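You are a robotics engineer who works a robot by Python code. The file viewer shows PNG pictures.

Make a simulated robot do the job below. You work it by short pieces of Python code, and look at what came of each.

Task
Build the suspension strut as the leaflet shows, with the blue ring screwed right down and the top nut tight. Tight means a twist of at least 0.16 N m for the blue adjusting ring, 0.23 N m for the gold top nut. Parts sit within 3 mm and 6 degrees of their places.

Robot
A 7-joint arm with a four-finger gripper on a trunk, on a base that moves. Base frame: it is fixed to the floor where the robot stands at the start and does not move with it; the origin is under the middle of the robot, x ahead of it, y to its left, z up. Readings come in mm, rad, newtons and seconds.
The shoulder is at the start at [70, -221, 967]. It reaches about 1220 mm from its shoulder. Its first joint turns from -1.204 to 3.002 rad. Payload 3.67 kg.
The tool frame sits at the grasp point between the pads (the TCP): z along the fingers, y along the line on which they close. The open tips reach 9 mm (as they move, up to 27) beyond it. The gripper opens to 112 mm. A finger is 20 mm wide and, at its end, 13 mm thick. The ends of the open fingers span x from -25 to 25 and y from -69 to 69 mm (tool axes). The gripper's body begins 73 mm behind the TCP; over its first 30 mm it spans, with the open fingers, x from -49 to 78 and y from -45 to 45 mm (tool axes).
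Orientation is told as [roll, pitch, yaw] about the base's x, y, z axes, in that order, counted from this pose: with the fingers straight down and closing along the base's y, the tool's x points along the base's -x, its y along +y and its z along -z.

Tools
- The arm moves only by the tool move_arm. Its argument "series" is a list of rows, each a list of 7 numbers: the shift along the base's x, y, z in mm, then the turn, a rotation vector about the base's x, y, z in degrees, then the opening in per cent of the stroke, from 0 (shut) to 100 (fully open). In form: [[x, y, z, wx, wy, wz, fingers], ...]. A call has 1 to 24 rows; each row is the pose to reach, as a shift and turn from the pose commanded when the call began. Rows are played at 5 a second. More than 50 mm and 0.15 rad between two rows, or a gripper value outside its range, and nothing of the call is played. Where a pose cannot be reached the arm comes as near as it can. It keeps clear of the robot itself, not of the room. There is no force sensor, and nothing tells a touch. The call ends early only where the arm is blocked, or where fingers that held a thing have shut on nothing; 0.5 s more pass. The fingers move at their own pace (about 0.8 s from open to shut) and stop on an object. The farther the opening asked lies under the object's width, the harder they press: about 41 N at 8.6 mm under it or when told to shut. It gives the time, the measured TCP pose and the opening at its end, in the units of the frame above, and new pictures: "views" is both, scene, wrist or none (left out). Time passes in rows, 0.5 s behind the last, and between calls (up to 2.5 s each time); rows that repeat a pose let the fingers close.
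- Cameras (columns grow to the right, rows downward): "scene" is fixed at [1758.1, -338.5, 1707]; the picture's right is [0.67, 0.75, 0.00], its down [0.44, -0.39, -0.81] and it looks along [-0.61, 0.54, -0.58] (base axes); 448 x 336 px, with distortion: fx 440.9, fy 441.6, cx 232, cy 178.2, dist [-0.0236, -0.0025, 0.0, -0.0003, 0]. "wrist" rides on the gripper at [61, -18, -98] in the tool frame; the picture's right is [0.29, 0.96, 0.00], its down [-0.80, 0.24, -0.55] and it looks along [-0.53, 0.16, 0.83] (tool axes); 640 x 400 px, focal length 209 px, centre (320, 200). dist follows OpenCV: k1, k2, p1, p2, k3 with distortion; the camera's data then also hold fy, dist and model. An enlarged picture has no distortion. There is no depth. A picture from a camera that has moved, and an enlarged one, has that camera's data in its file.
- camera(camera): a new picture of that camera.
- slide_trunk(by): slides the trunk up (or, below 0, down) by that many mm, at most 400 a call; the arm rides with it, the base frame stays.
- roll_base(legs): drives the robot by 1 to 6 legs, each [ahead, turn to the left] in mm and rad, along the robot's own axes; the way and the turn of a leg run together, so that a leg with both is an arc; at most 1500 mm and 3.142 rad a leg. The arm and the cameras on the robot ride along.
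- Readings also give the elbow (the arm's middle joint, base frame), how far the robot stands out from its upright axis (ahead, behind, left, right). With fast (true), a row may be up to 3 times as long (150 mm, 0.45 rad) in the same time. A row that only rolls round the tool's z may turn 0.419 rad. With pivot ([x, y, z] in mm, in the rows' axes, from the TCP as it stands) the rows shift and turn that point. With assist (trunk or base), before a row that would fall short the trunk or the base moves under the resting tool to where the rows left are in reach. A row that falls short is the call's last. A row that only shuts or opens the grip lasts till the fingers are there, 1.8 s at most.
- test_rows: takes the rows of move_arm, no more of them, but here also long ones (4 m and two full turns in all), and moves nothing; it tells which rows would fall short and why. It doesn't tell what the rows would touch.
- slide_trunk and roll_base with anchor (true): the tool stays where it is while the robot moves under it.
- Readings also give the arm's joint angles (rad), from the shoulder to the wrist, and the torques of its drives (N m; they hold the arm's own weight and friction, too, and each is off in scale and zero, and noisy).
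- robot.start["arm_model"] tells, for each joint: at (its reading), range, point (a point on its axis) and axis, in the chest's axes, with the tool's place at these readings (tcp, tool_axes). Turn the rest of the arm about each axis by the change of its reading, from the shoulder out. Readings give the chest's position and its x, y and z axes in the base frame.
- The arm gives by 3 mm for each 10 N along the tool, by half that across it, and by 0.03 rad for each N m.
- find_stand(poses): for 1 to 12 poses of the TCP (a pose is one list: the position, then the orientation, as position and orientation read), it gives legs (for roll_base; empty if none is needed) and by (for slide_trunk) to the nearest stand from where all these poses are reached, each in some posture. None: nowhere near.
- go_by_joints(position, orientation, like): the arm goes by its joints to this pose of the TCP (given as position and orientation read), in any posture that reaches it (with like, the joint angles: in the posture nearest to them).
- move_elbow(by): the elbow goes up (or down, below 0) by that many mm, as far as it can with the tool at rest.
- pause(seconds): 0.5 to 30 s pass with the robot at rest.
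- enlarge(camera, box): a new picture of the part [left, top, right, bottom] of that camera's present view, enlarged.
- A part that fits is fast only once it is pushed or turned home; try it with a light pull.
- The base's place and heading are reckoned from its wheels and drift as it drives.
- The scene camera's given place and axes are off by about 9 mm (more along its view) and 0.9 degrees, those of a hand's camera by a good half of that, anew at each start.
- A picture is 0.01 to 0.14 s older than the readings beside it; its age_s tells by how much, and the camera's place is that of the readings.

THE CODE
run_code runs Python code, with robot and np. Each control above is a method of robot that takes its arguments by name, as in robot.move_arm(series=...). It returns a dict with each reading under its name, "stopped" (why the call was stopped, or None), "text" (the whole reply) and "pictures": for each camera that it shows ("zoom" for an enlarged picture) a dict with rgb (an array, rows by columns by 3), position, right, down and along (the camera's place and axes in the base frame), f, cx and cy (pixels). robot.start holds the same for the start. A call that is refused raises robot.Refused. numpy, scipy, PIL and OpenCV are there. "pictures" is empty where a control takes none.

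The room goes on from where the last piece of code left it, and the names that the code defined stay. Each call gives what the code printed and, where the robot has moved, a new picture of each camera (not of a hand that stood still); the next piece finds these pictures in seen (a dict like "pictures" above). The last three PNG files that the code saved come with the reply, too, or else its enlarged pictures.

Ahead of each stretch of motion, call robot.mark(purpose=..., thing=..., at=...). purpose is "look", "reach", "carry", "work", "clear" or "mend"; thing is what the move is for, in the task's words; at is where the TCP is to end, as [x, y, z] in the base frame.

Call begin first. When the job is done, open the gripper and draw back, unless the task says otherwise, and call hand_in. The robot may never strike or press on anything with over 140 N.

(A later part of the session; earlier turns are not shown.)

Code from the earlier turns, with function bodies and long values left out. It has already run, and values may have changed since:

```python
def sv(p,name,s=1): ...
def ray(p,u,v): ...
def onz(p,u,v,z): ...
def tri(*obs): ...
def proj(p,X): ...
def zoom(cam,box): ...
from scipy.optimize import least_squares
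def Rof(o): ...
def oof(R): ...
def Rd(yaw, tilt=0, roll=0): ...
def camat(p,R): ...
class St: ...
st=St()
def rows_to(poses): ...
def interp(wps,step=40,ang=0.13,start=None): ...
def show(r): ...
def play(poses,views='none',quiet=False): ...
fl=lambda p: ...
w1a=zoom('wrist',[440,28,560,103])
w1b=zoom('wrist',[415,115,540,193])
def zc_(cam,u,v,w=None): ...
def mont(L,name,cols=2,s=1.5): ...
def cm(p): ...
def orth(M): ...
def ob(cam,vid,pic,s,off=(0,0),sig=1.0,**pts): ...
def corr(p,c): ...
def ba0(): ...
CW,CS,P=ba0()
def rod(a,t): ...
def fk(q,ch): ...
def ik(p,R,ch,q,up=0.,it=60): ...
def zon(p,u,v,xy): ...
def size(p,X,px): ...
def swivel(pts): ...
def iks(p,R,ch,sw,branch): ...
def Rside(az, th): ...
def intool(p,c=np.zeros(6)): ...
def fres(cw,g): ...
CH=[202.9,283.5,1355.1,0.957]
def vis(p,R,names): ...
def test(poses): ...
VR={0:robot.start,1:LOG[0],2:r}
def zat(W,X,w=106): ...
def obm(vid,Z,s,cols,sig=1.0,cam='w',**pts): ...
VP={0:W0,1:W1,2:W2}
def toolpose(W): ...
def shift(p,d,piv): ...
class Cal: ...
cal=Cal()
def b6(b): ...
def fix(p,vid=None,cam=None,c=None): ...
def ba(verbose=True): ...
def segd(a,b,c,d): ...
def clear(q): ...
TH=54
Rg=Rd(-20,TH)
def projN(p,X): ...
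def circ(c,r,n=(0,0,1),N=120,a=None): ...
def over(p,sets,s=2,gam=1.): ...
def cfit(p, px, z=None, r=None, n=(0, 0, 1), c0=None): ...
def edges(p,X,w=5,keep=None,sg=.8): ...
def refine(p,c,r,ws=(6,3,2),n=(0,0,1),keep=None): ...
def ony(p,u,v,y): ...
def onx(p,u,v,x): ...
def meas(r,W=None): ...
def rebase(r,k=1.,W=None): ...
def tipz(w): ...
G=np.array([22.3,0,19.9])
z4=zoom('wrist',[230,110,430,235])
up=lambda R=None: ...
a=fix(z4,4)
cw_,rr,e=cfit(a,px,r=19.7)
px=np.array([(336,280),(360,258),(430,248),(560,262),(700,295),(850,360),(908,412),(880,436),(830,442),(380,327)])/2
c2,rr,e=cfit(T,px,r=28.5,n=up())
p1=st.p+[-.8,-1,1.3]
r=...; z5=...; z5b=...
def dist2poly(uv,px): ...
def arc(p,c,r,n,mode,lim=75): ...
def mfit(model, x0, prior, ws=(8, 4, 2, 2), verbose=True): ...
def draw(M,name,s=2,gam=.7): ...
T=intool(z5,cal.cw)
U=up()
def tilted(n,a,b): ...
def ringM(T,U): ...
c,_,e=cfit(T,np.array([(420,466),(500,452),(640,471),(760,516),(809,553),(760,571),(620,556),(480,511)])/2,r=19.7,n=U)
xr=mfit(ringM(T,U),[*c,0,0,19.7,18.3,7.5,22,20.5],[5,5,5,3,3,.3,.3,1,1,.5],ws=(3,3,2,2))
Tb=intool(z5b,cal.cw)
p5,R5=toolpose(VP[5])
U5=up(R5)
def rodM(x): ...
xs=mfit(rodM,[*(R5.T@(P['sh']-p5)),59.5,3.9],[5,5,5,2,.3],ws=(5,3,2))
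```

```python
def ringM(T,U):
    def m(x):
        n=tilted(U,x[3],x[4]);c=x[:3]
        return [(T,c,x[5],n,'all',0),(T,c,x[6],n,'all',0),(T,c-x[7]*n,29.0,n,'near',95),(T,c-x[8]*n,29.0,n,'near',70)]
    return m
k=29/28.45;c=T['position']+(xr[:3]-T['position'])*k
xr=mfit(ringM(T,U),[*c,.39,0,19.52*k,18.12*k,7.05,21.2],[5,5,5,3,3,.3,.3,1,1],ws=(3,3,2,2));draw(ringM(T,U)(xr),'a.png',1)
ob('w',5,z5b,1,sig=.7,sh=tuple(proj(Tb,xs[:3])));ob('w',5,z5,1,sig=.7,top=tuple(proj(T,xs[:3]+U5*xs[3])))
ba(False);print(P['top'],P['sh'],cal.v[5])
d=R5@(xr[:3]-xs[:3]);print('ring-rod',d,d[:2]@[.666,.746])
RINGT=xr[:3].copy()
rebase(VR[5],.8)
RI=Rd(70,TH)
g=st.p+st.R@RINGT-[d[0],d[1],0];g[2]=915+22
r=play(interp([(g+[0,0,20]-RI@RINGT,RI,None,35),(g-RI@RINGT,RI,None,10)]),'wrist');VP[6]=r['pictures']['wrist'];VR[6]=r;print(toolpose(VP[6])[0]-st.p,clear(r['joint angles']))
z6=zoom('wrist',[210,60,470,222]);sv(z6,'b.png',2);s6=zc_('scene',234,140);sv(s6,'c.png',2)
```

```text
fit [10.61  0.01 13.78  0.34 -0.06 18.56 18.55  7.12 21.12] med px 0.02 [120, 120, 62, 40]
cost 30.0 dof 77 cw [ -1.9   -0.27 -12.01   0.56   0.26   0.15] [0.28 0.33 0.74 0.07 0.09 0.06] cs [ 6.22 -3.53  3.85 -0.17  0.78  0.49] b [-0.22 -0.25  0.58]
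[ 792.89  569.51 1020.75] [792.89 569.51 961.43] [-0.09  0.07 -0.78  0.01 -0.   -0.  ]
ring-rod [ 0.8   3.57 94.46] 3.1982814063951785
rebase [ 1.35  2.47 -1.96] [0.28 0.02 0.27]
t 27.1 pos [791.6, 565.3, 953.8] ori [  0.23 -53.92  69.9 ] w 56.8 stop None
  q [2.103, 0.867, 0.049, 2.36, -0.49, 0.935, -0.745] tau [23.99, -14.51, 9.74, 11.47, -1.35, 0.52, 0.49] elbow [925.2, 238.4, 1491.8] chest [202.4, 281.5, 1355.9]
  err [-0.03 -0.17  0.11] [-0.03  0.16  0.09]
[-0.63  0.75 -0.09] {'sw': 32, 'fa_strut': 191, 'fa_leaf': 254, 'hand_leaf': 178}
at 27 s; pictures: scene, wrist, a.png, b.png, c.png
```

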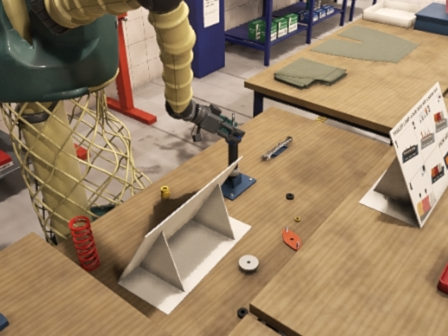

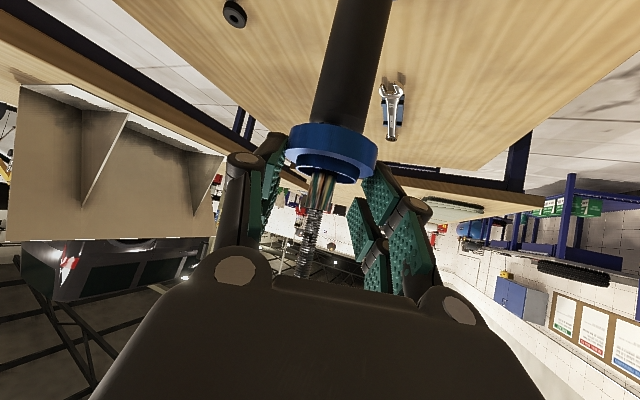

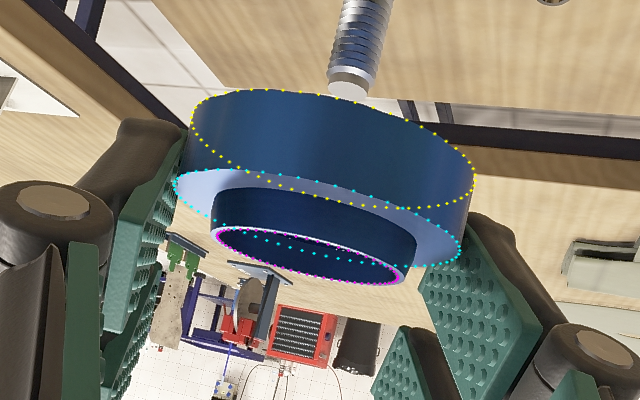

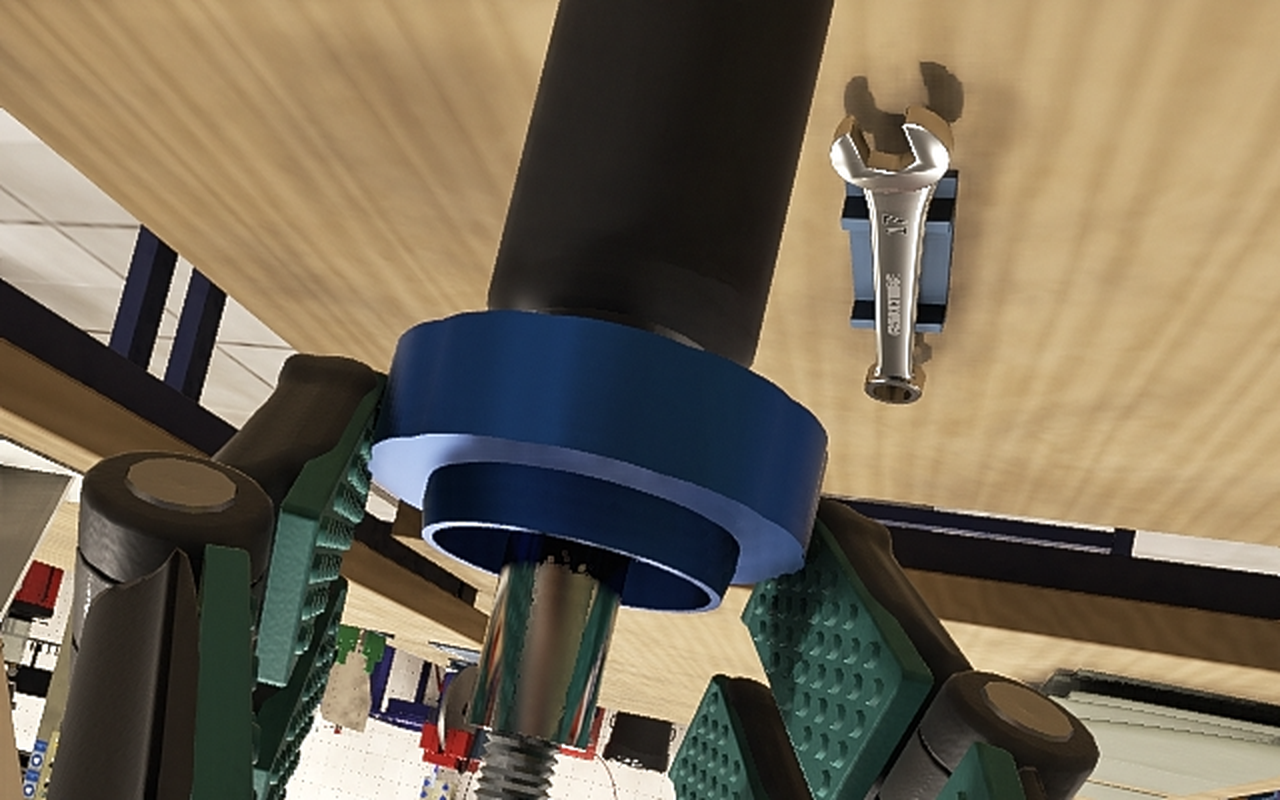

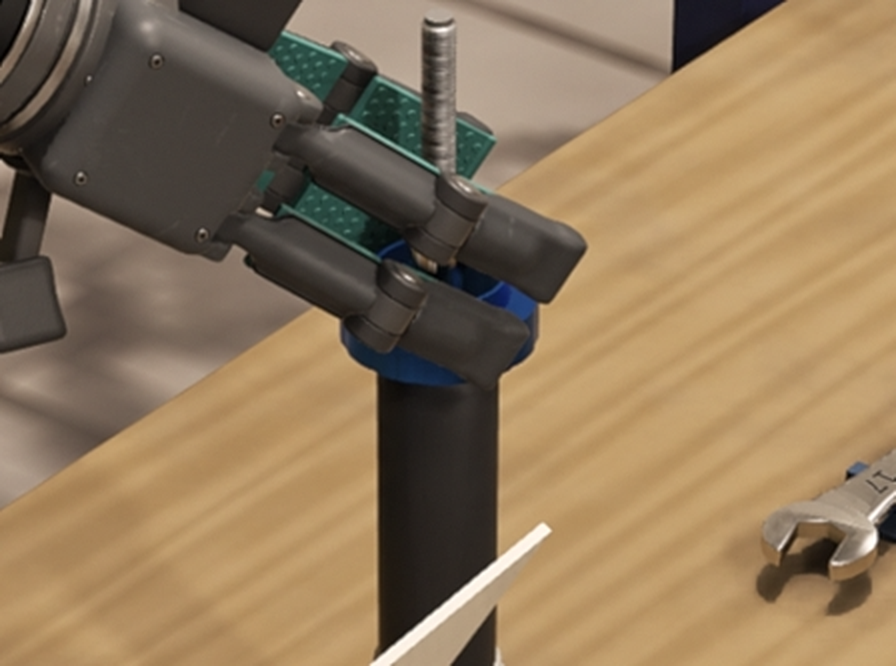

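```python
def sil(p,c,r,U,h0,h1,ws=(8,3)):
    o=p['position'];U=np.array(U,float);c=np.array(c,float)
    for w in ws:
        d=c-o;hh=d@U;d=d-U*hh;D=np.linalg.norm(d);e1=d/D;e2=np.cross(U,e1);al=np.arcsin(r/D);B=[];sd=[]
        for s in(-1,1):
            t=c+r*(s*np.cos(al)*e2-np.sin(al)*e1);X=t+np.linspace(h0,h1,50)[:,None]*U;k=np.ones(50,bool);k[[0,-1]]=False
            px=edges(p,X,w,k);Dd=np.array([ray(p,*q)[1] for q in px]);b=np.arctan2(Dd@e2,Dd@e1);B.append(np.median(b));sd.append(np.median(abs(b-np.median(b)))*D)
        m=np.mean(B);D=r/np.sin((B[1]-B[0])/2);c=o+U*hh+D*(np.cos(m)*e1+np.sin(m)*e2)
    return c,D,np.round(sd,2)
T6=intool(z6,cal.cw);p6,R6=toolpose(VP[6]);U6=up(R6)
for rr in(17,17.5):
    c,D,sd=sil(T6,RINGT,rr,U6,-75,-35);print(rr,D,sd,'ring-body',R6@(RINGT-c),p6+R6@c)
c,D,sd=sil(T6,RINGT,8,U6,6,22);print(D,sd,'ring-rod',R6@(RINGT-c),p6+R6@c)
S=fix(s6);c,D,sd=sil(S,P['sh'],17.5,[0,0,1],-110,-65,(3,2));print(17.5*np.linalg.norm((P['sh']-S['position'])[:2])/D)
a=fix(w1a,1);b=fix(w1b,1)
print('collar top',zon(a,583/2,645/2,P['top']),'thread top',zon(a,586/2,693/2,P['top']),'body top',zon(b,865/2,200/2,P['top']))
AXY=P['top'][:2].copy();A=lambda z:np.r_[AXY,z]
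sv(over(a,[circ(A(791),23),circ(A(803),19),circ(A(780),23)],2,.7),'a.png')
```

```text
17 125.4057777540114 [0. 0.] ring-body [0.55 7.78 0.  ] [792.06 563.04 936.9 ]
17.5 128.85617965596703 [0. 0.] ring-body [-0.1   4.39 -0.  ] [792.7  566.43 936.9 ]
138.20458702745793 [0.14 0.07] ring-rod [-1.61 -4.83  0.  ] [794.21 575.66 936.9 ]
17.648433489511774
collar top 793.5078521816486 thread top 805.7612887211997 body top 911.101165989583
at 27 s; pictures: a.png
```

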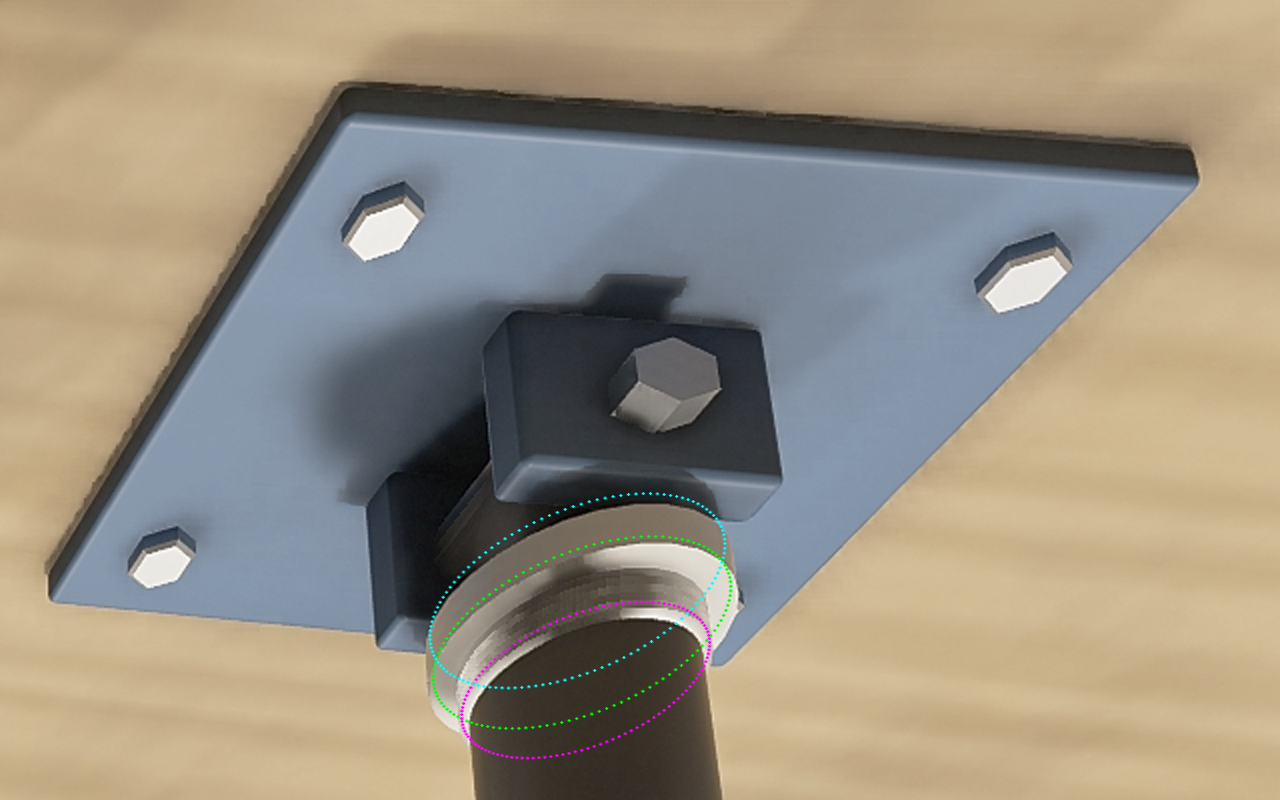

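```python
p=st.p+[.67,-1.4,0]
r=play(interp([(p+[0,0,-3],RI,None),(p+[0,0,-15],RI,None,4),(p+[0,0,-100],RI,None,17),(p+[0,0,-108],RI,None,4)]),'wrist');VP[7]=r['pictures']['wrist'];VR[7]=r;print(toolpose(VP[7])[0]-st.p,clear(r['joint angles']))
z7=zoom('wrist',[210,40,470,202]);s7=zc_('scene',234,170);sv(s7,'c.png',2)
T7=intool(z7,cal.cw);p7,R7=toolpose(VP[7]);U7=up(R7)
c,D,sd=sil(T7,RINGT,18,U7,8,50);print(D,sd,'ring-body',R7@(RINGT-c),p7+R7@c)
sv(over(T7,[circ(RINGT,19.9,U7),circ(RINGT-21.1*U7,29,U7)],2,.7),'a.png')
```

```text
t 30.1 pos [792.2, 564.5, 845.0] ori [  0.23 -54.09  69.9 ] w 56.4 stop None
  q [1.784, 0.84, 0.185, 2.196, -0.586, 1.016, -0.691] tau [25.14, -4.94, 6.39, 12.33, -1.18, 0.5, 0.7] elbow [937.9, 277.9, 1396.8] chest [203.6, 281.5, 1355.3]
  err [-0.1   0.43 -0.69] [0.13 0.1  0.09]
[-1.08  1.97  0.41] {'sw': 29, 'fa_strut': 182, 'fa_leaf': 200, 'hand_leaf': 139}
134.50449582392227 [0.03 0.19] ring-body [-0.57 -1.22  0.  ] [793.38 571.89 829.41]
at 30 s; pictures: scene, wrist, c.png, a.png
```

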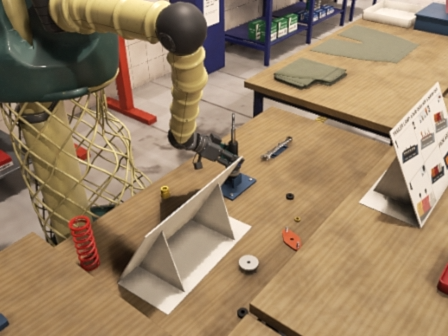

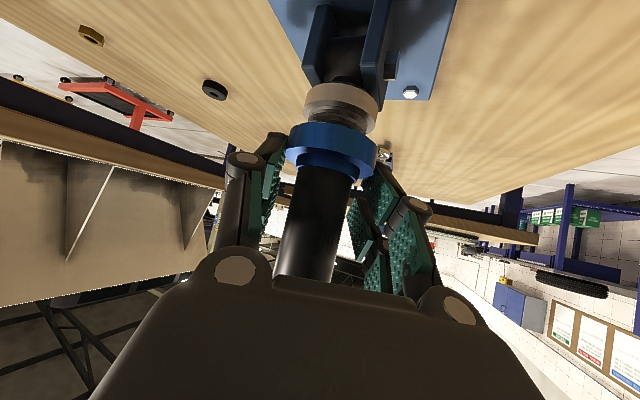

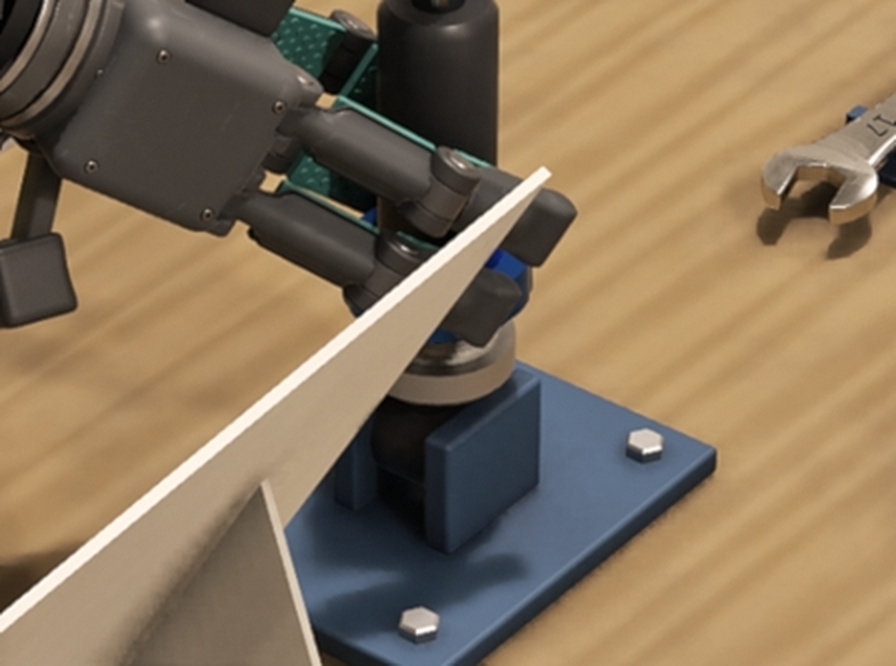

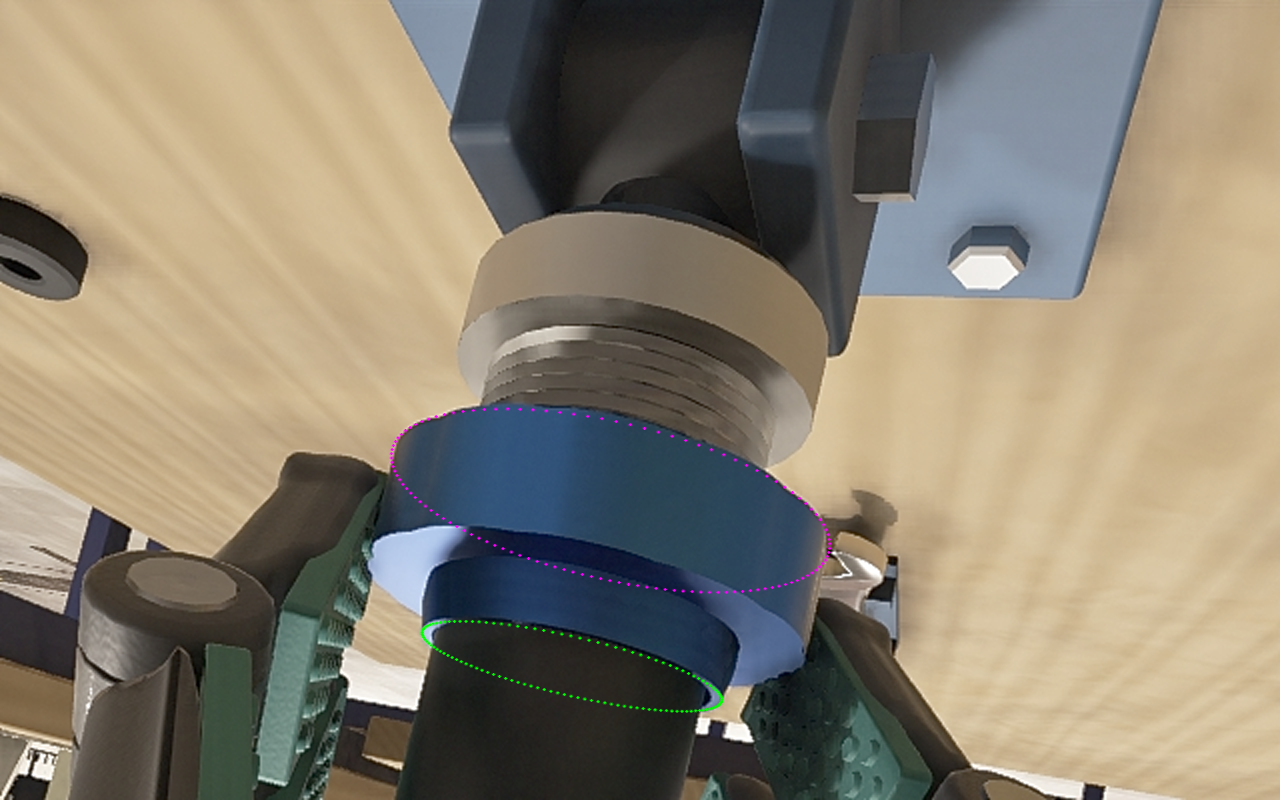

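```python
def collM(T,U,r=None):
    return lambda x:[(T,x[:3],r or x[4],U,'near',100),(T,x[:3]-x[3]*U,r or x[4],U,'near',70)]
c,rr,e=cfit(T7,np.array([(458,350),(490,312),(570,294),(700,321),(790,380),(812,425),(785,458),(470,388)])/2,r=24,n=U7);print(c,e,R7@(RINGT-c))
xc=mfit(collM(T7,U7,24),[*c,12],[5,5,5,2],ws=(4,3,2));print(R7@(RINGT-xc[:3]),p7+R7@xc[:3]);draw(collM(T7,U7,24)(xc),'b.png',1)
COLL=p7+R7@xc[:3];CH_=xc[3]
def ringM2(T,U):
    def m(x):
        n=tilted(U,x[3],x[4]);c=x[:3]
        return [(T,c-7.12*n,29.0,n,'near',95),(T,c-21.12*n,29.0,n,'near',75)]
    return m
def ringlook(r,name='a.png',g0=None,ws=(6,3,2)):
    z=zoom('wrist',[230,70,440,201]);T=intool(z,cal.cw);p,R=toolpose(z);U=up(R)
    xc=mfit(collM(T,U,24),[*(R.T@(COLL-p)),CH_],[5,5,5,.01],ws=(7,4,2),verbose=False)
    x=mfit(ringM2(T,U),[*(RINGT if g0 is None else g0),0,0],[5,5,5,2,2],ws=ws,verbose=False)
    d=R@(x[:3]-xc[:3]);print('gap %.2f'%(d[2]-21.12),'off',d[:2],'lean',x[3:],'ring slip',R@(x[:3]-RINGT),'collar by cmd',st.p+st.R@xc[:3],'by cam',p+R@xc[:3])
    draw(collM(T,U,24)(xc)+ringM2(T,U)(x),name,1.5);return d[2]-21.12,x,xc,z
_=ringlook(r)
r=play(interp([(st.p+[0,0,-4],RI,None,2)]));_=ringlook(r)
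```

```text
[40.22 -0.22 38.05] 0.07998978123698072 [-0.81 -2.04 38.23]
fit [40.49 -0.38 36.69 10.82] med px 0.24 [61, 42]
[-0.53 -0.8  37.64] [793.34 571.47 791.77]
gap 16.54 off [-0.44 -0.71] lean [-1.85 -0.37] ring slip [ 0.06  0.22 -0.03] collar by cmd [794.64 569.6  791.31] by cam [793.31 571.6  791.72]
t 30.8 pos [791.0, 564.7, 842.1] ori [  0.17 -54.2   70.07] w 56.4 stop None
  q [1.772, 0.838, 0.19, 2.189, -0.593, 1.023, -0.688] tau [23.85, -5.21, 5.98, 13.29, -0.88, -0.29, 0.68] elbow [938.9, 281.6, 1390.8] chest [203.6, 281.5, 1355.3]
  err [-1.3   0.63  0.41] [0.22 0.03 0.21]
gap 13.02 off [-0.67 -1.93] lean [-2.05 -0.24] ring slip [ 0.07  0.22 -0.02] collar by cmd [794.74 570.73 790.84] by cam [793.93 570.99 791.62]
at 31 s; pictures: scene, wrist, b.png, a.png
```

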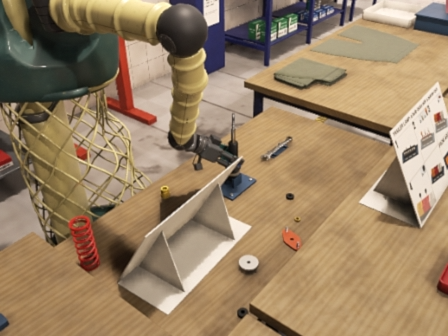

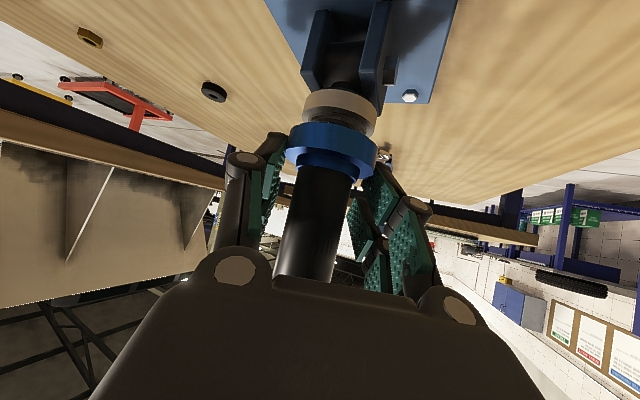

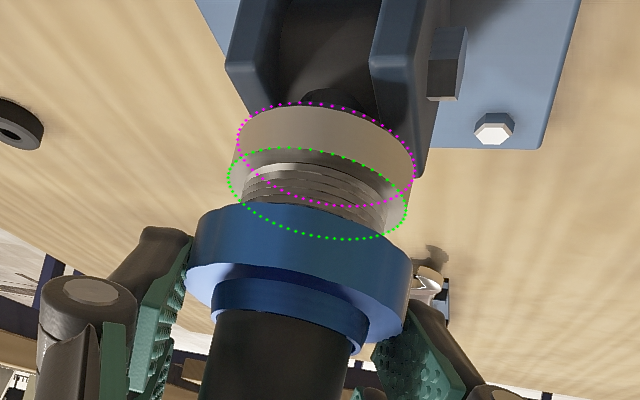

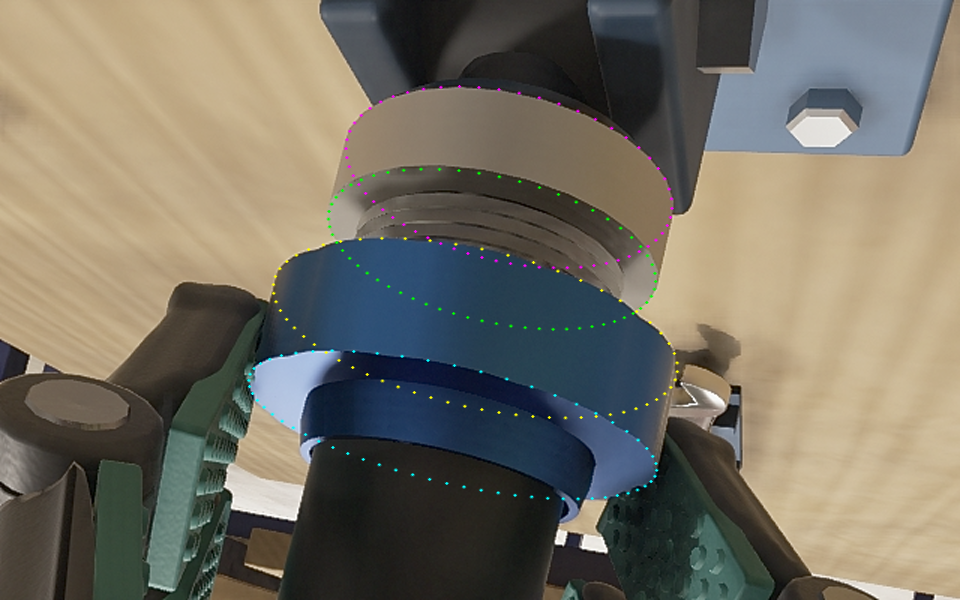

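```python
r=play(interp([(st.p+[.4,.6,-3],RI,None,1.6)]));_=ringlook(r)
```

```text
t 31.7 pos [791.1, 563.7, 838.8] ori [  0.23 -54.03  69.96] w 56.4 stop None
  q [1.765, 0.834, 0.192, 2.183, -0.592, 1.025, -0.686] tau [25.3, -6.54, 6.39, 12.87, -1.18, 0.13, 0.39] elbow [937.0, 281.8, 1386.1] chest [203.5, 281.3, 1355.3]
  err [-1.6  -0.97  0.11] [0.07 0.12 0.14]
gap 12.57 off [-1.35 -5.77] lean [-1.97 -0.29] ring slip [ 0.08  0.28 -0.02] collar by cmd [795.9  575.26 788.28] by cam [794.07 575.98 789.65]
at 32 s; pictures: scene, wrist, a.png
```

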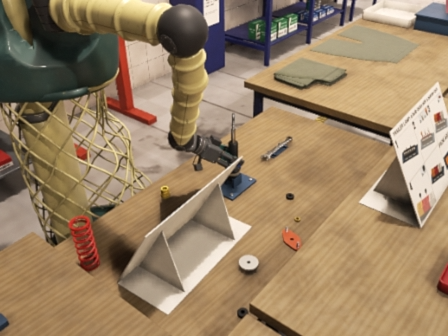

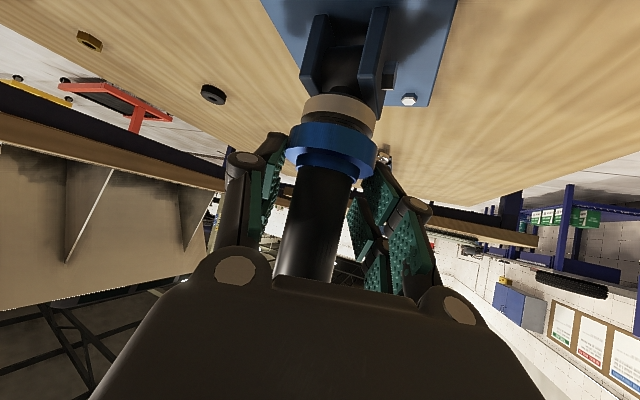

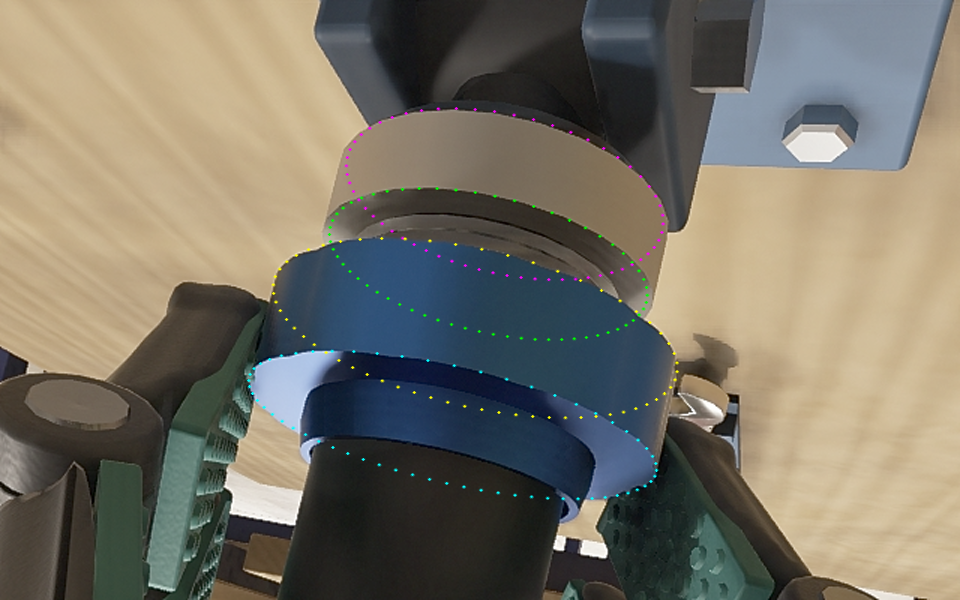

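```python
def ringlook(name='a.png',g0=None,ws=(6,3,2),cg=None):
    z=zoom('wrist',[230,70,440,201]);T=intool(z,cal.cw);p,R=toolpose(z);U=up(R)
    x=mfit(ringM2(T,U),[*(RINGT if g0 is None else g0),0,0],[5,5,5,2,2],ws=ws,verbose=False)
    h=(p+R@x[:3])[2]-COLL[2] if cg is None else cg+21.12
    M=lambda y:[(T,x[:3]-R.T@y,24,U,'near',50),(T,x[:3]-R.T@y-CH_*U,24,U,'near',70)][(1 if h<21.12+6.5 else 0):]
    d=mfit(M,[0,0,h],[.1,.1,5],ws=(7,4,2),verbose=False);xc=x[:3]-R.T@d
    print('gap %.2f'%(d[2]-21.12),'off',d[:2],'lean',x[3:],'ring slip',R@(x[:3]-RINGT),'collar by cmd',st.p+st.R@xc,'by cam',p+R@xc)
    draw(M(d)+ringM2(T,U)(x),name,1.5);return d[2]-21.12,x,xc,z
_=ringlook('b.png')
r=play(interp([(st.p+[0,0,-3],RI,None,1.6)]));_=ringlook()
```

```text
gap 9.53 off [-0.16 -0.09] lean [-1.95 -0.3 ] ring slip [ 0.08  0.28 -0.03] collar by cmd [794.69 569.59 791.32] by cam [792.89 570.31 792.68]
t 32.2 pos [791.8, 564.3, 835.4] ori [  0.17 -53.92  69.96] w 56.4 stop None
  q [1.759, 0.833, 0.194, 2.178, -0.593, 1.023, -0.682] tau [24.99, -3.95, 8.85, 12.14, -1.2, 0.88, 0.51] elbow [940.5, 283.5, 1384.9] chest [203.7, 281.6, 1355.2]
  err [-0.9  -0.37 -0.29] [-0.04  0.12  0.1 ]
gap 6.26 off [-0.17 -0.02] lean [-1.77 -0.25] ring slip [ 0.08  0.25 -0.02] collar by cmd [794.69 569.59 791.61] by cam [792.81 569.21 791.13]
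at 32 s; pictures: scene, wrist, b.png, a.png
```

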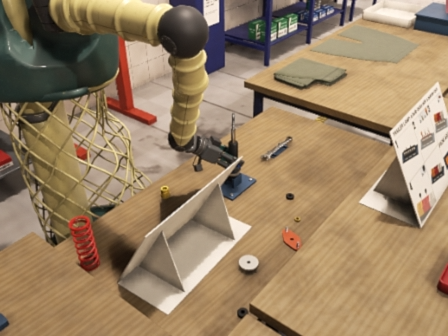

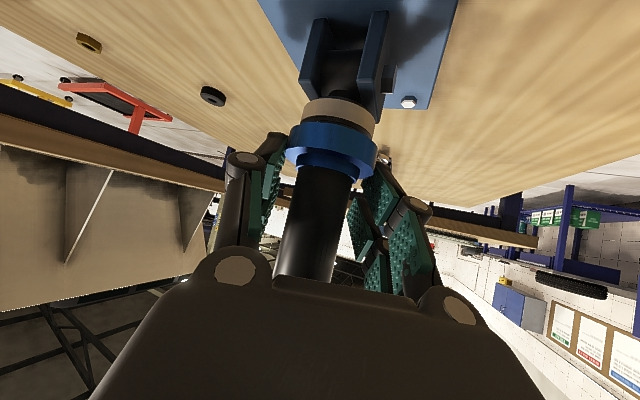

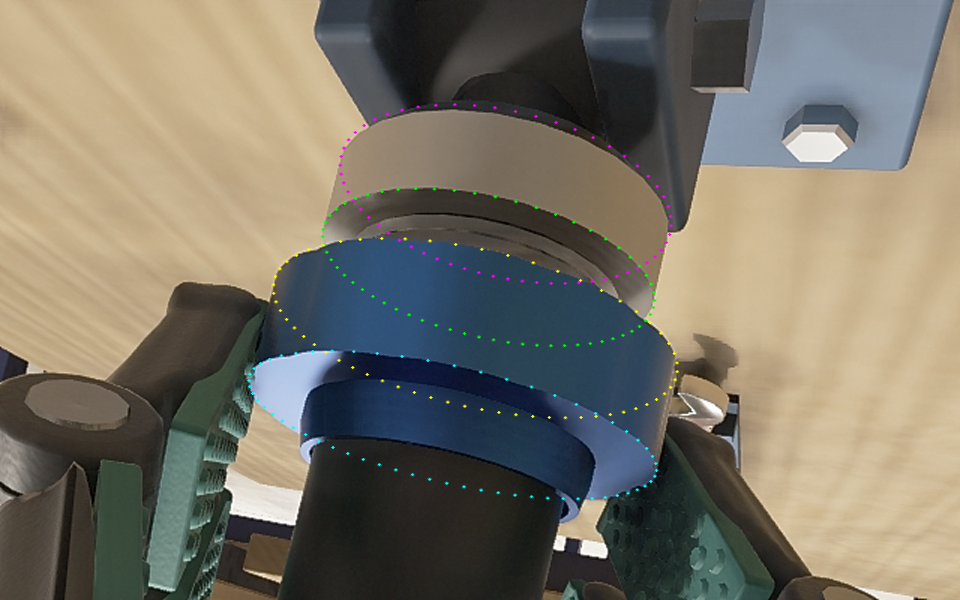

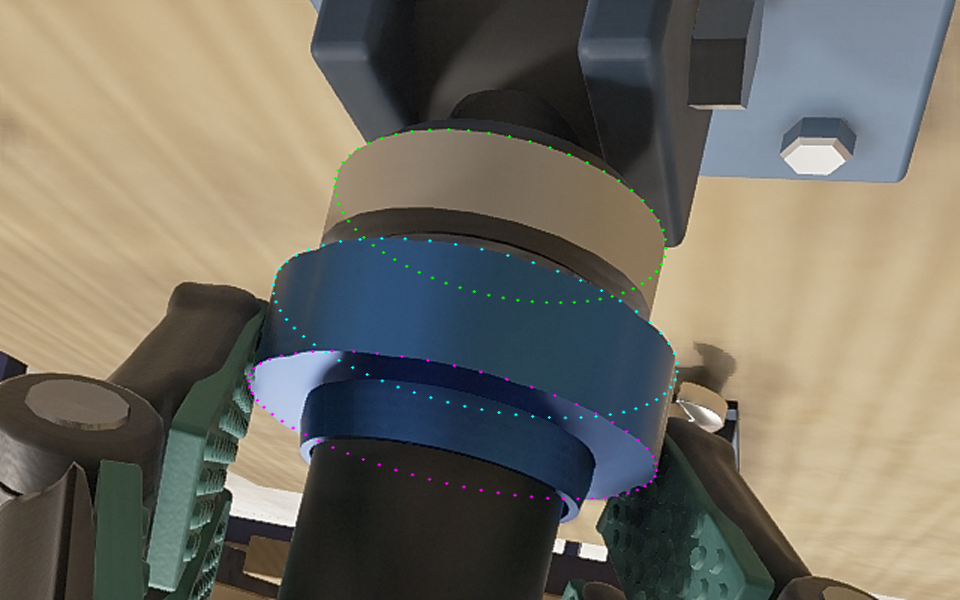

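```python
CH_=10.0
def ringlook(name='a.png',g0=None,ws=(6,3,2),cg=None):
    z=zoom('wrist',[230,70,440,201]);T=intool(z,cal.cw);p,R=toolpose(z);U=up(R)
    x=mfit(ringM2(T,U),[*(RINGT if g0 is None else g0),0,0],[5,5,5,.3,.3],ws=ws,verbose=False)
    h=(p+R@x[:3])[2]-COLL[2] if cg is None else cg+21.12
    M=lambda y:[(T,x[:3]-R.T@y,24,U,'near',45),(T,x[:3]-R.T@y-CH_*U,24,U,'near',70)][(1 if h<21.12+4 else 0):]
    d=mfit(M,[0,0,h],[.1,.1,5],ws=(7,4,2),verbose=False);xc=x[:3]-R.T@d
    print('gap %.2f'%(d[2]-21.12),'off',d[:2],'lean',x[3:],'ring slip',R@(x[:3]-RINGT),'collar by cmd',st.p+st.R@xc,'by cam',p+R@xc)
    draw(M(d)+ringM2(T,U)(x),name,1.5);return d[2]-21.12,x,xc,z
_=ringlook('b.png')
r=play(interp([(st.p+[0,0,-2.5],RI,None,1.6)]));_=ringlook()
```

```text
gap 6.96 off [-0.18  0.03] lean [-1.49 -0.24] ring slip [ 0.1   0.37 -0.15] collar by cmd [794.73 569.66 790.78] by cam [792.84 569.28 790.3 ]
t 32.8 pos [791.7, 564.2, 835.3] ori [  0.29 -54.14  70.02] w 56.4 stop None
  q [1.756, 0.833, 0.195, 2.176, -0.599, 1.026, -0.681] tau [19.5, -3.58, 4.07, 12.82, -0.28, -1.6, 0.44] elbow [939.3, 283.6, 1382.4] chest [200.9, 281.0, 1354.7]
  err [-1.   -0.47  2.11] [0.19 0.11 0.25]
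gap 6.09 off [-0.01  0.05] lean [ 0.15 -0.06] ring slip [ 0.28  0.86 -0.2 ] collar by cmd [794.73 570.04 789.09] by cam [794.12 570.81 791.6 ]
at 33 s; pictures: scene, wrist, b.png, a.png
```

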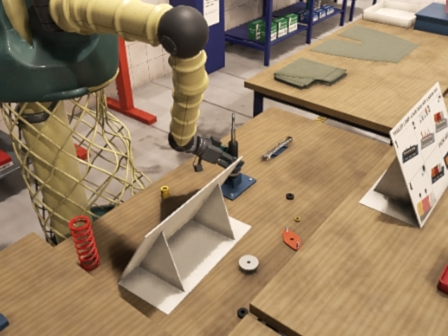

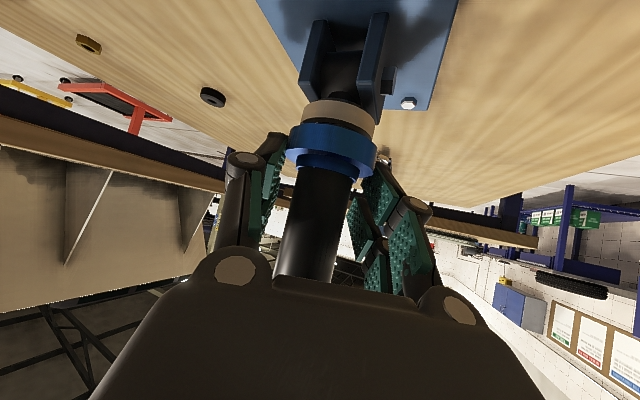

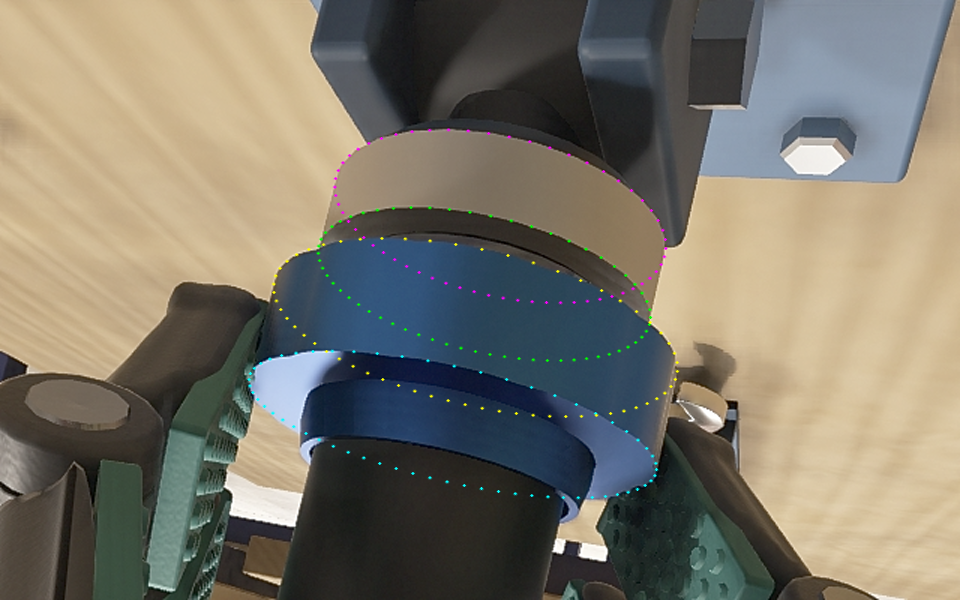

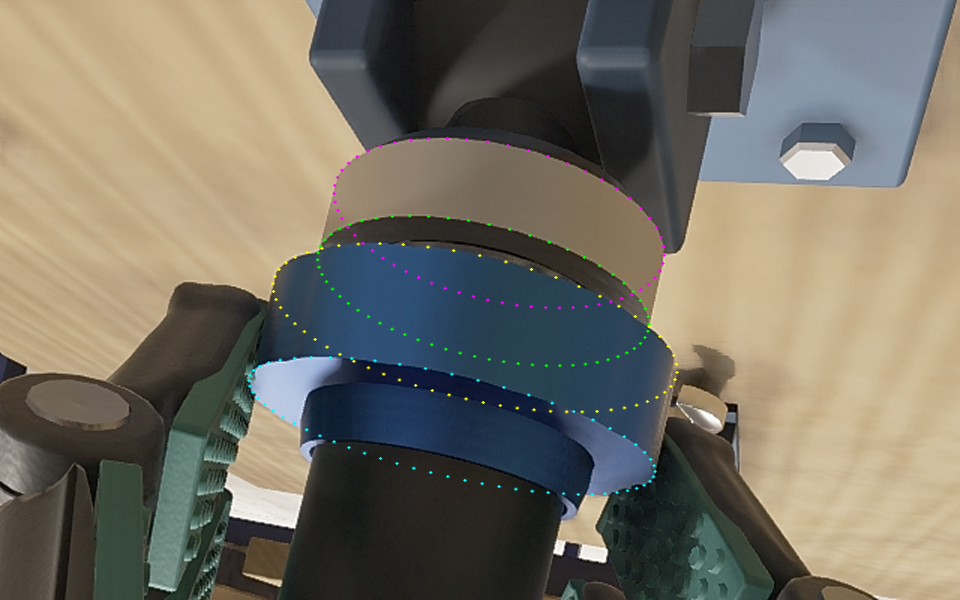

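```python
RT=_[1][:3].copy();AXC=(st.p+st.R@RT);print(RT,AXC)
def swing(az0,az1,z0,z1,g,n=None,RT_=None):
    n=n or int(np.ceil(abs(az1-az0)/8.55));out=[]
    for i in range(1,n+1):
        t=i/n;R=Rd(az0+(az1-az0)*t-180,TH);out.append((np.r_[AXC[:2],z0+(z1-z0)*t]-R@RT,R,g))
    return out
t=test(swing(250,10,AXC[2],AXC[2]-1,40))
robot.mark(purpose='work',thing='blue ring',at=list(swing(250,45,AXC[2],AXC[2]-.7,40)[-1][0]))
r=play(swing(250,45,AXC[2],AXC[2]-.7,40));print(clear(r['joint angles']));L=ringlook(g0=RT)
```

```text
[10.24  0.04 14.63] [794.66 570.14 816.3 ]
every row is in reach
t 38.0 pos [799.1, 573.5, 834.0] ori [  -0.11  -53.92 -134.93] w 56.0 stop None
  q [1.422, 0.77, 0.981, 1.438, 2.22, 1.583, 0.634] tau [32.29, 5.9, 10.15, 5.24, -0.95, 0.62, 0.66] elbow [923.6, 334.0, 1274.6] chest [202.6, 280.2, 1353.5]
  err [ 0.36 -0.78  1.51] [ 0.11 -0.01 -0.02]
{'sw': 61, 'fa_strut': 150, 'fa_leaf': 143, 'hand_leaf': 159}
gap 5.00 off [ 0.01 -0.06] lean [0.07 0.03] ring slip [-0.83 -0.66 -0.18] collar by cmd [794.38 570.13 789.5 ] by cam [793.19 570.39 791.53]
at 38 s; pictures: scene, wrist, a.png
```

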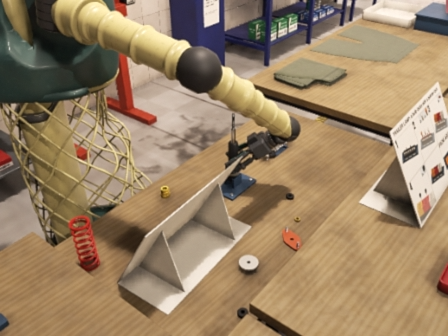

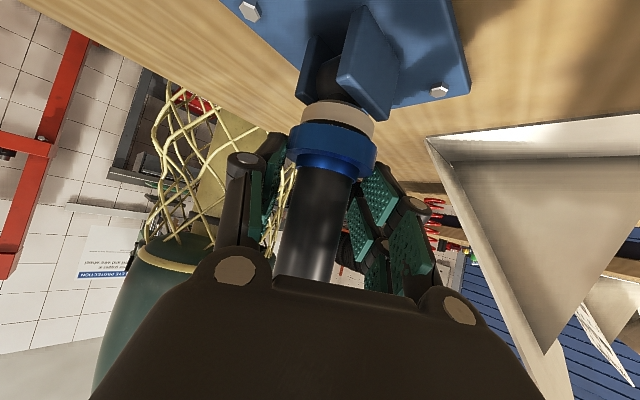

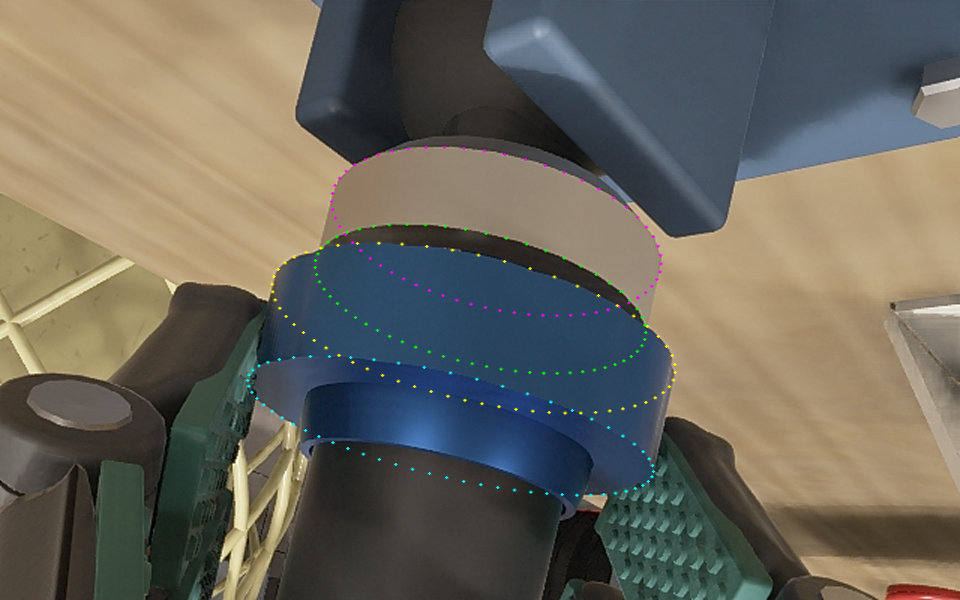

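```python
for sw in (45,60,75):
  for az in(265,225,200,180,160,135,110,90,45,30):
    R=Rd(az-180,TH);q,c=iks(AXC-R@RT,R,CH,np.radians(sw),1);print(az,q,clear(q))
```

```text
265 [ 1.66  1.14  0.45  2.11 -0.81  0.59 -0.93] {'sw': 45, 'fa_strut': 184, 'fa_leaf': 159, 'hand_leaf': 116}
225 [ 1.58  0.86  0.47  2.22 -0.19  1.34 -0.75] {'sw': 45, 'fa_strut': 173, 'fa_leaf': 218, 'hand_leaf': 152}
200 [ 1.59  0.62  0.48  2.18  0.28  1.59 -0.41] {'sw': 45, 'fa_strut': 128, 'fa_leaf': 237, 'hand_leaf': 156}
180 [ 1.62  0.5   0.51  2.1   0.67  1.62 -0.18] {'sw': 45, 'fa_strut': 110, 'fa_leaf': 266, 'hand_leaf': 158}
160 [ 1.63  0.43  0.55  1.99  1.03  1.6  -0.04] {'sw': 45, 'fa_strut': 110, 'fa_leaf': 288, 'hand_leaf': 160}
135 [1.63 0.41 0.59 1.83 1.41 1.57 0.07] {'sw': 45, 'fa_strut': 115, 'fa_leaf': 295, 'hand_leaf': 161}
110 [1.62 0.44 0.62 1.66 1.73 1.57 0.16] {'sw': 45, 'fa_strut': 120, 'fa_leaf': 281, 'hand_leaf': 161}
90 [1.61 0.48 0.64 1.55 1.97 1.56 0.24] {'sw': 45, 'fa_strut': 125, 'fa_leaf': 257, 'hand_leaf': 161}
45 [1.59 0.65 0.66 1.44 2.43 1.44 0.5 ] {'sw': 45, 'fa_strut': 154, 'fa_leaf': 177, 'hand_leaf': 157}
30 [1.59 0.72 0.65 1.45 2.56 1.36 0.6 ] {'sw': 45, 'fa_strut': 167, 'fa_leaf': 145, 'hand_leaf': 156}
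265 [ 1.23  1.31  0.99  2.11 -0.6   0.44 -1.29] {'sw': 60, 'fa_strut': 184, 'fa_leaf': 159, 'hand_leaf': 116}
225 [ 1.35  1.04  0.79  2.22 -0.23  1.29 -0.99] {'sw': 60, 'fa_strut': 182, 'fa_leaf': 210, 'hand_leaf': 152}
200 [ 1.42  0.81  0.73  2.18  0.16  1.64 -0.64] {'sw': 60, 'fa_strut': 140, 'fa_leaf': 211, 'hand_leaf': 156}
180 [ 1.46  0.67  0.74  2.1   0.53  1.76 -0.38] {'sw': 60, 'fa_strut': 103, 'fa_leaf': 219, 'hand_leaf': 158}
160 [ 1.48  0.6   0.78  1.99  0.88  1.79 -0.17] {'sw': 60, 'fa_strut': 83, 'fa_leaf': 233, 'hand_leaf': 160}
135 [1.49 0.56 0.83 1.83 1.25 1.78 0.02] {'sw': 60, 'fa_strut': 81, 'fa_leaf': 239, 'hand_leaf': 161}
110 [1.48 0.57 0.87 1.66 1.57 1.76 0.17] {'sw': 60, 'fa_strut': 89, 'fa_leaf': 229, 'hand_leaf': 161}
90 [1.46 0.61 0.91 1.55 1.79 1.74 0.3 ] {'sw': 60, 'fa_strut': 102, 'fa_leaf': 210, 'hand_leaf': 161}
45 [1.43 0.76 0.96 1.44 2.23 1.57 0.62] {'sw': 60, 'fa_strut': 149, 'fa_leaf': 143, 'hand_leaf': 157}
30 [1.42 0.84 0.97 1.45 2.35 1.47 0.74] {'sw': 60, 'fa_strut': 166, 'fa_leaf': 116, 'hand_leaf': 156}
265 [ 0.34  1.32  2.    2.11 -0.18  0.35 -1.87] {'sw': 75, 'fa_strut': 184, 'fa_leaf': 159, 'hand_leaf': 116}
225 [ 0.92  1.16  1.3   2.22 -0.26  1.23 -1.24] {'sw': 75, 'fa_strut': 183, 'fa_leaf': 207, 'hand_leaf': 152}
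200 [ 1.15  0.95  1.08  2.18  0.04  1.66 -0.88] {'sw': 75, 'fa_strut': 158, 'fa_leaf': 190, 'hand_leaf': 156}
180 [ 1.23  0.81  1.04  2.1   0.36  1.86 -0.59] {'sw': 75, 'fa_strut': 113, 'fa_leaf': 187, 'hand_leaf': 158}
160 [ 1.27  0.73  1.06  1.99  0.7   1.95 -0.34] {'sw': 75, 'fa_strut': 73, 'fa_leaf': 185, 'hand_leaf': 160}
135 [ 1.29  0.68  1.11  1.83  1.07  1.98 -0.07] {'sw': 75, 'fa_strut': 46, 'fa_leaf': 184, 'hand_leaf': 161}
110 [1.28 0.67 1.17 1.66 1.39 1.96 0.15] {'sw': 75, 'fa_strut': 55, 'fa_leaf': 175, 'hand_leaf': 161}
90 [1.27 0.7  1.22 1.55 1.62 1.93 0.33] {'sw': 75, 'fa_strut': 78, 'fa_leaf': 161, 'hand_leaf': 161}
45 [1.21 0.83 1.32 1.44 2.04 1.72 0.72] {'sw': 75, 'fa_strut': 143, 'fa_leaf': 106, 'hand_leaf': 157}
30 [1.18 0.9  1.36 1.45 2.15 1.61 0.85] {'sw': 75, 'fa_strut': 163, 'fa_leaf': 84, 'hand_leaf': 156}
at 38 s; pictures: none, as the robot has not moved
```

```python
zc=AXC[2]-.7
r=play([(st.p+[0,0,.8],st.R,62),(st.p+[0,0,1],st.R,62)]+swing(45,95,zc+1,zc+1,62));cl=clear(r['joint angles']);print(cl)
if cl['sw']<62:
    r=play(swing(95,263,zc+1,zc+.3,62));print(clear(r['joint angles']));L=ringlook(g0=RT+1.5*up())
```

```text
t 40.7 pos [792.6, 574.8, 833.5] ori [ -0.11 -54.09 -85.31] w 69.4 stop None
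  q [1.496, 0.578, 0.846, 1.578, 1.775, 1.716, 0.264] tau [39.83, 0.83, 14.34, 5.0, -0.1, 0.86, 0.56] elbow [894.5, 429.6, 1296.2] chest [201.3, 281.3, 1354.2]
  err [-1.51 -1.13  0.01] [-0.09  0.06 -0.41]
{'sw': 57, 'fa_strut': 103, 'fa_leaf': 225, 'hand_leaf': 161}
t 45.7 pos [793.1, 563.7, 833.3] ori [  0.11 -54.09  82.74] w 69.4 stop None
  q [1.782, 0.316, -0.208, 2.126, -0.785, 1.286, -0.178] tau [31.24, -4.49, -1.6, 8.23, -0.72, 0.87, 0.52] elbow [839.8, 512.2, 1425.5] chest [203.7, 281.3, 1353.9]
  err [-0.88 -0.67  0.51] [ 0.09  0.06 -0.17]
{'sw': -11, 'fa_strut': 156, 'fa_leaf': 164, 'hand_leaf': 120}
gap 5.02 off [0.01 0.06] lean [0.07 0.06] ring slip [0.4  1.65 1.4 ] collar by cmd [794.99 570.84 791.36] by cam [793.02 571.49 792.18]
at 46 s; pictures: scene, wrist, a.png
```

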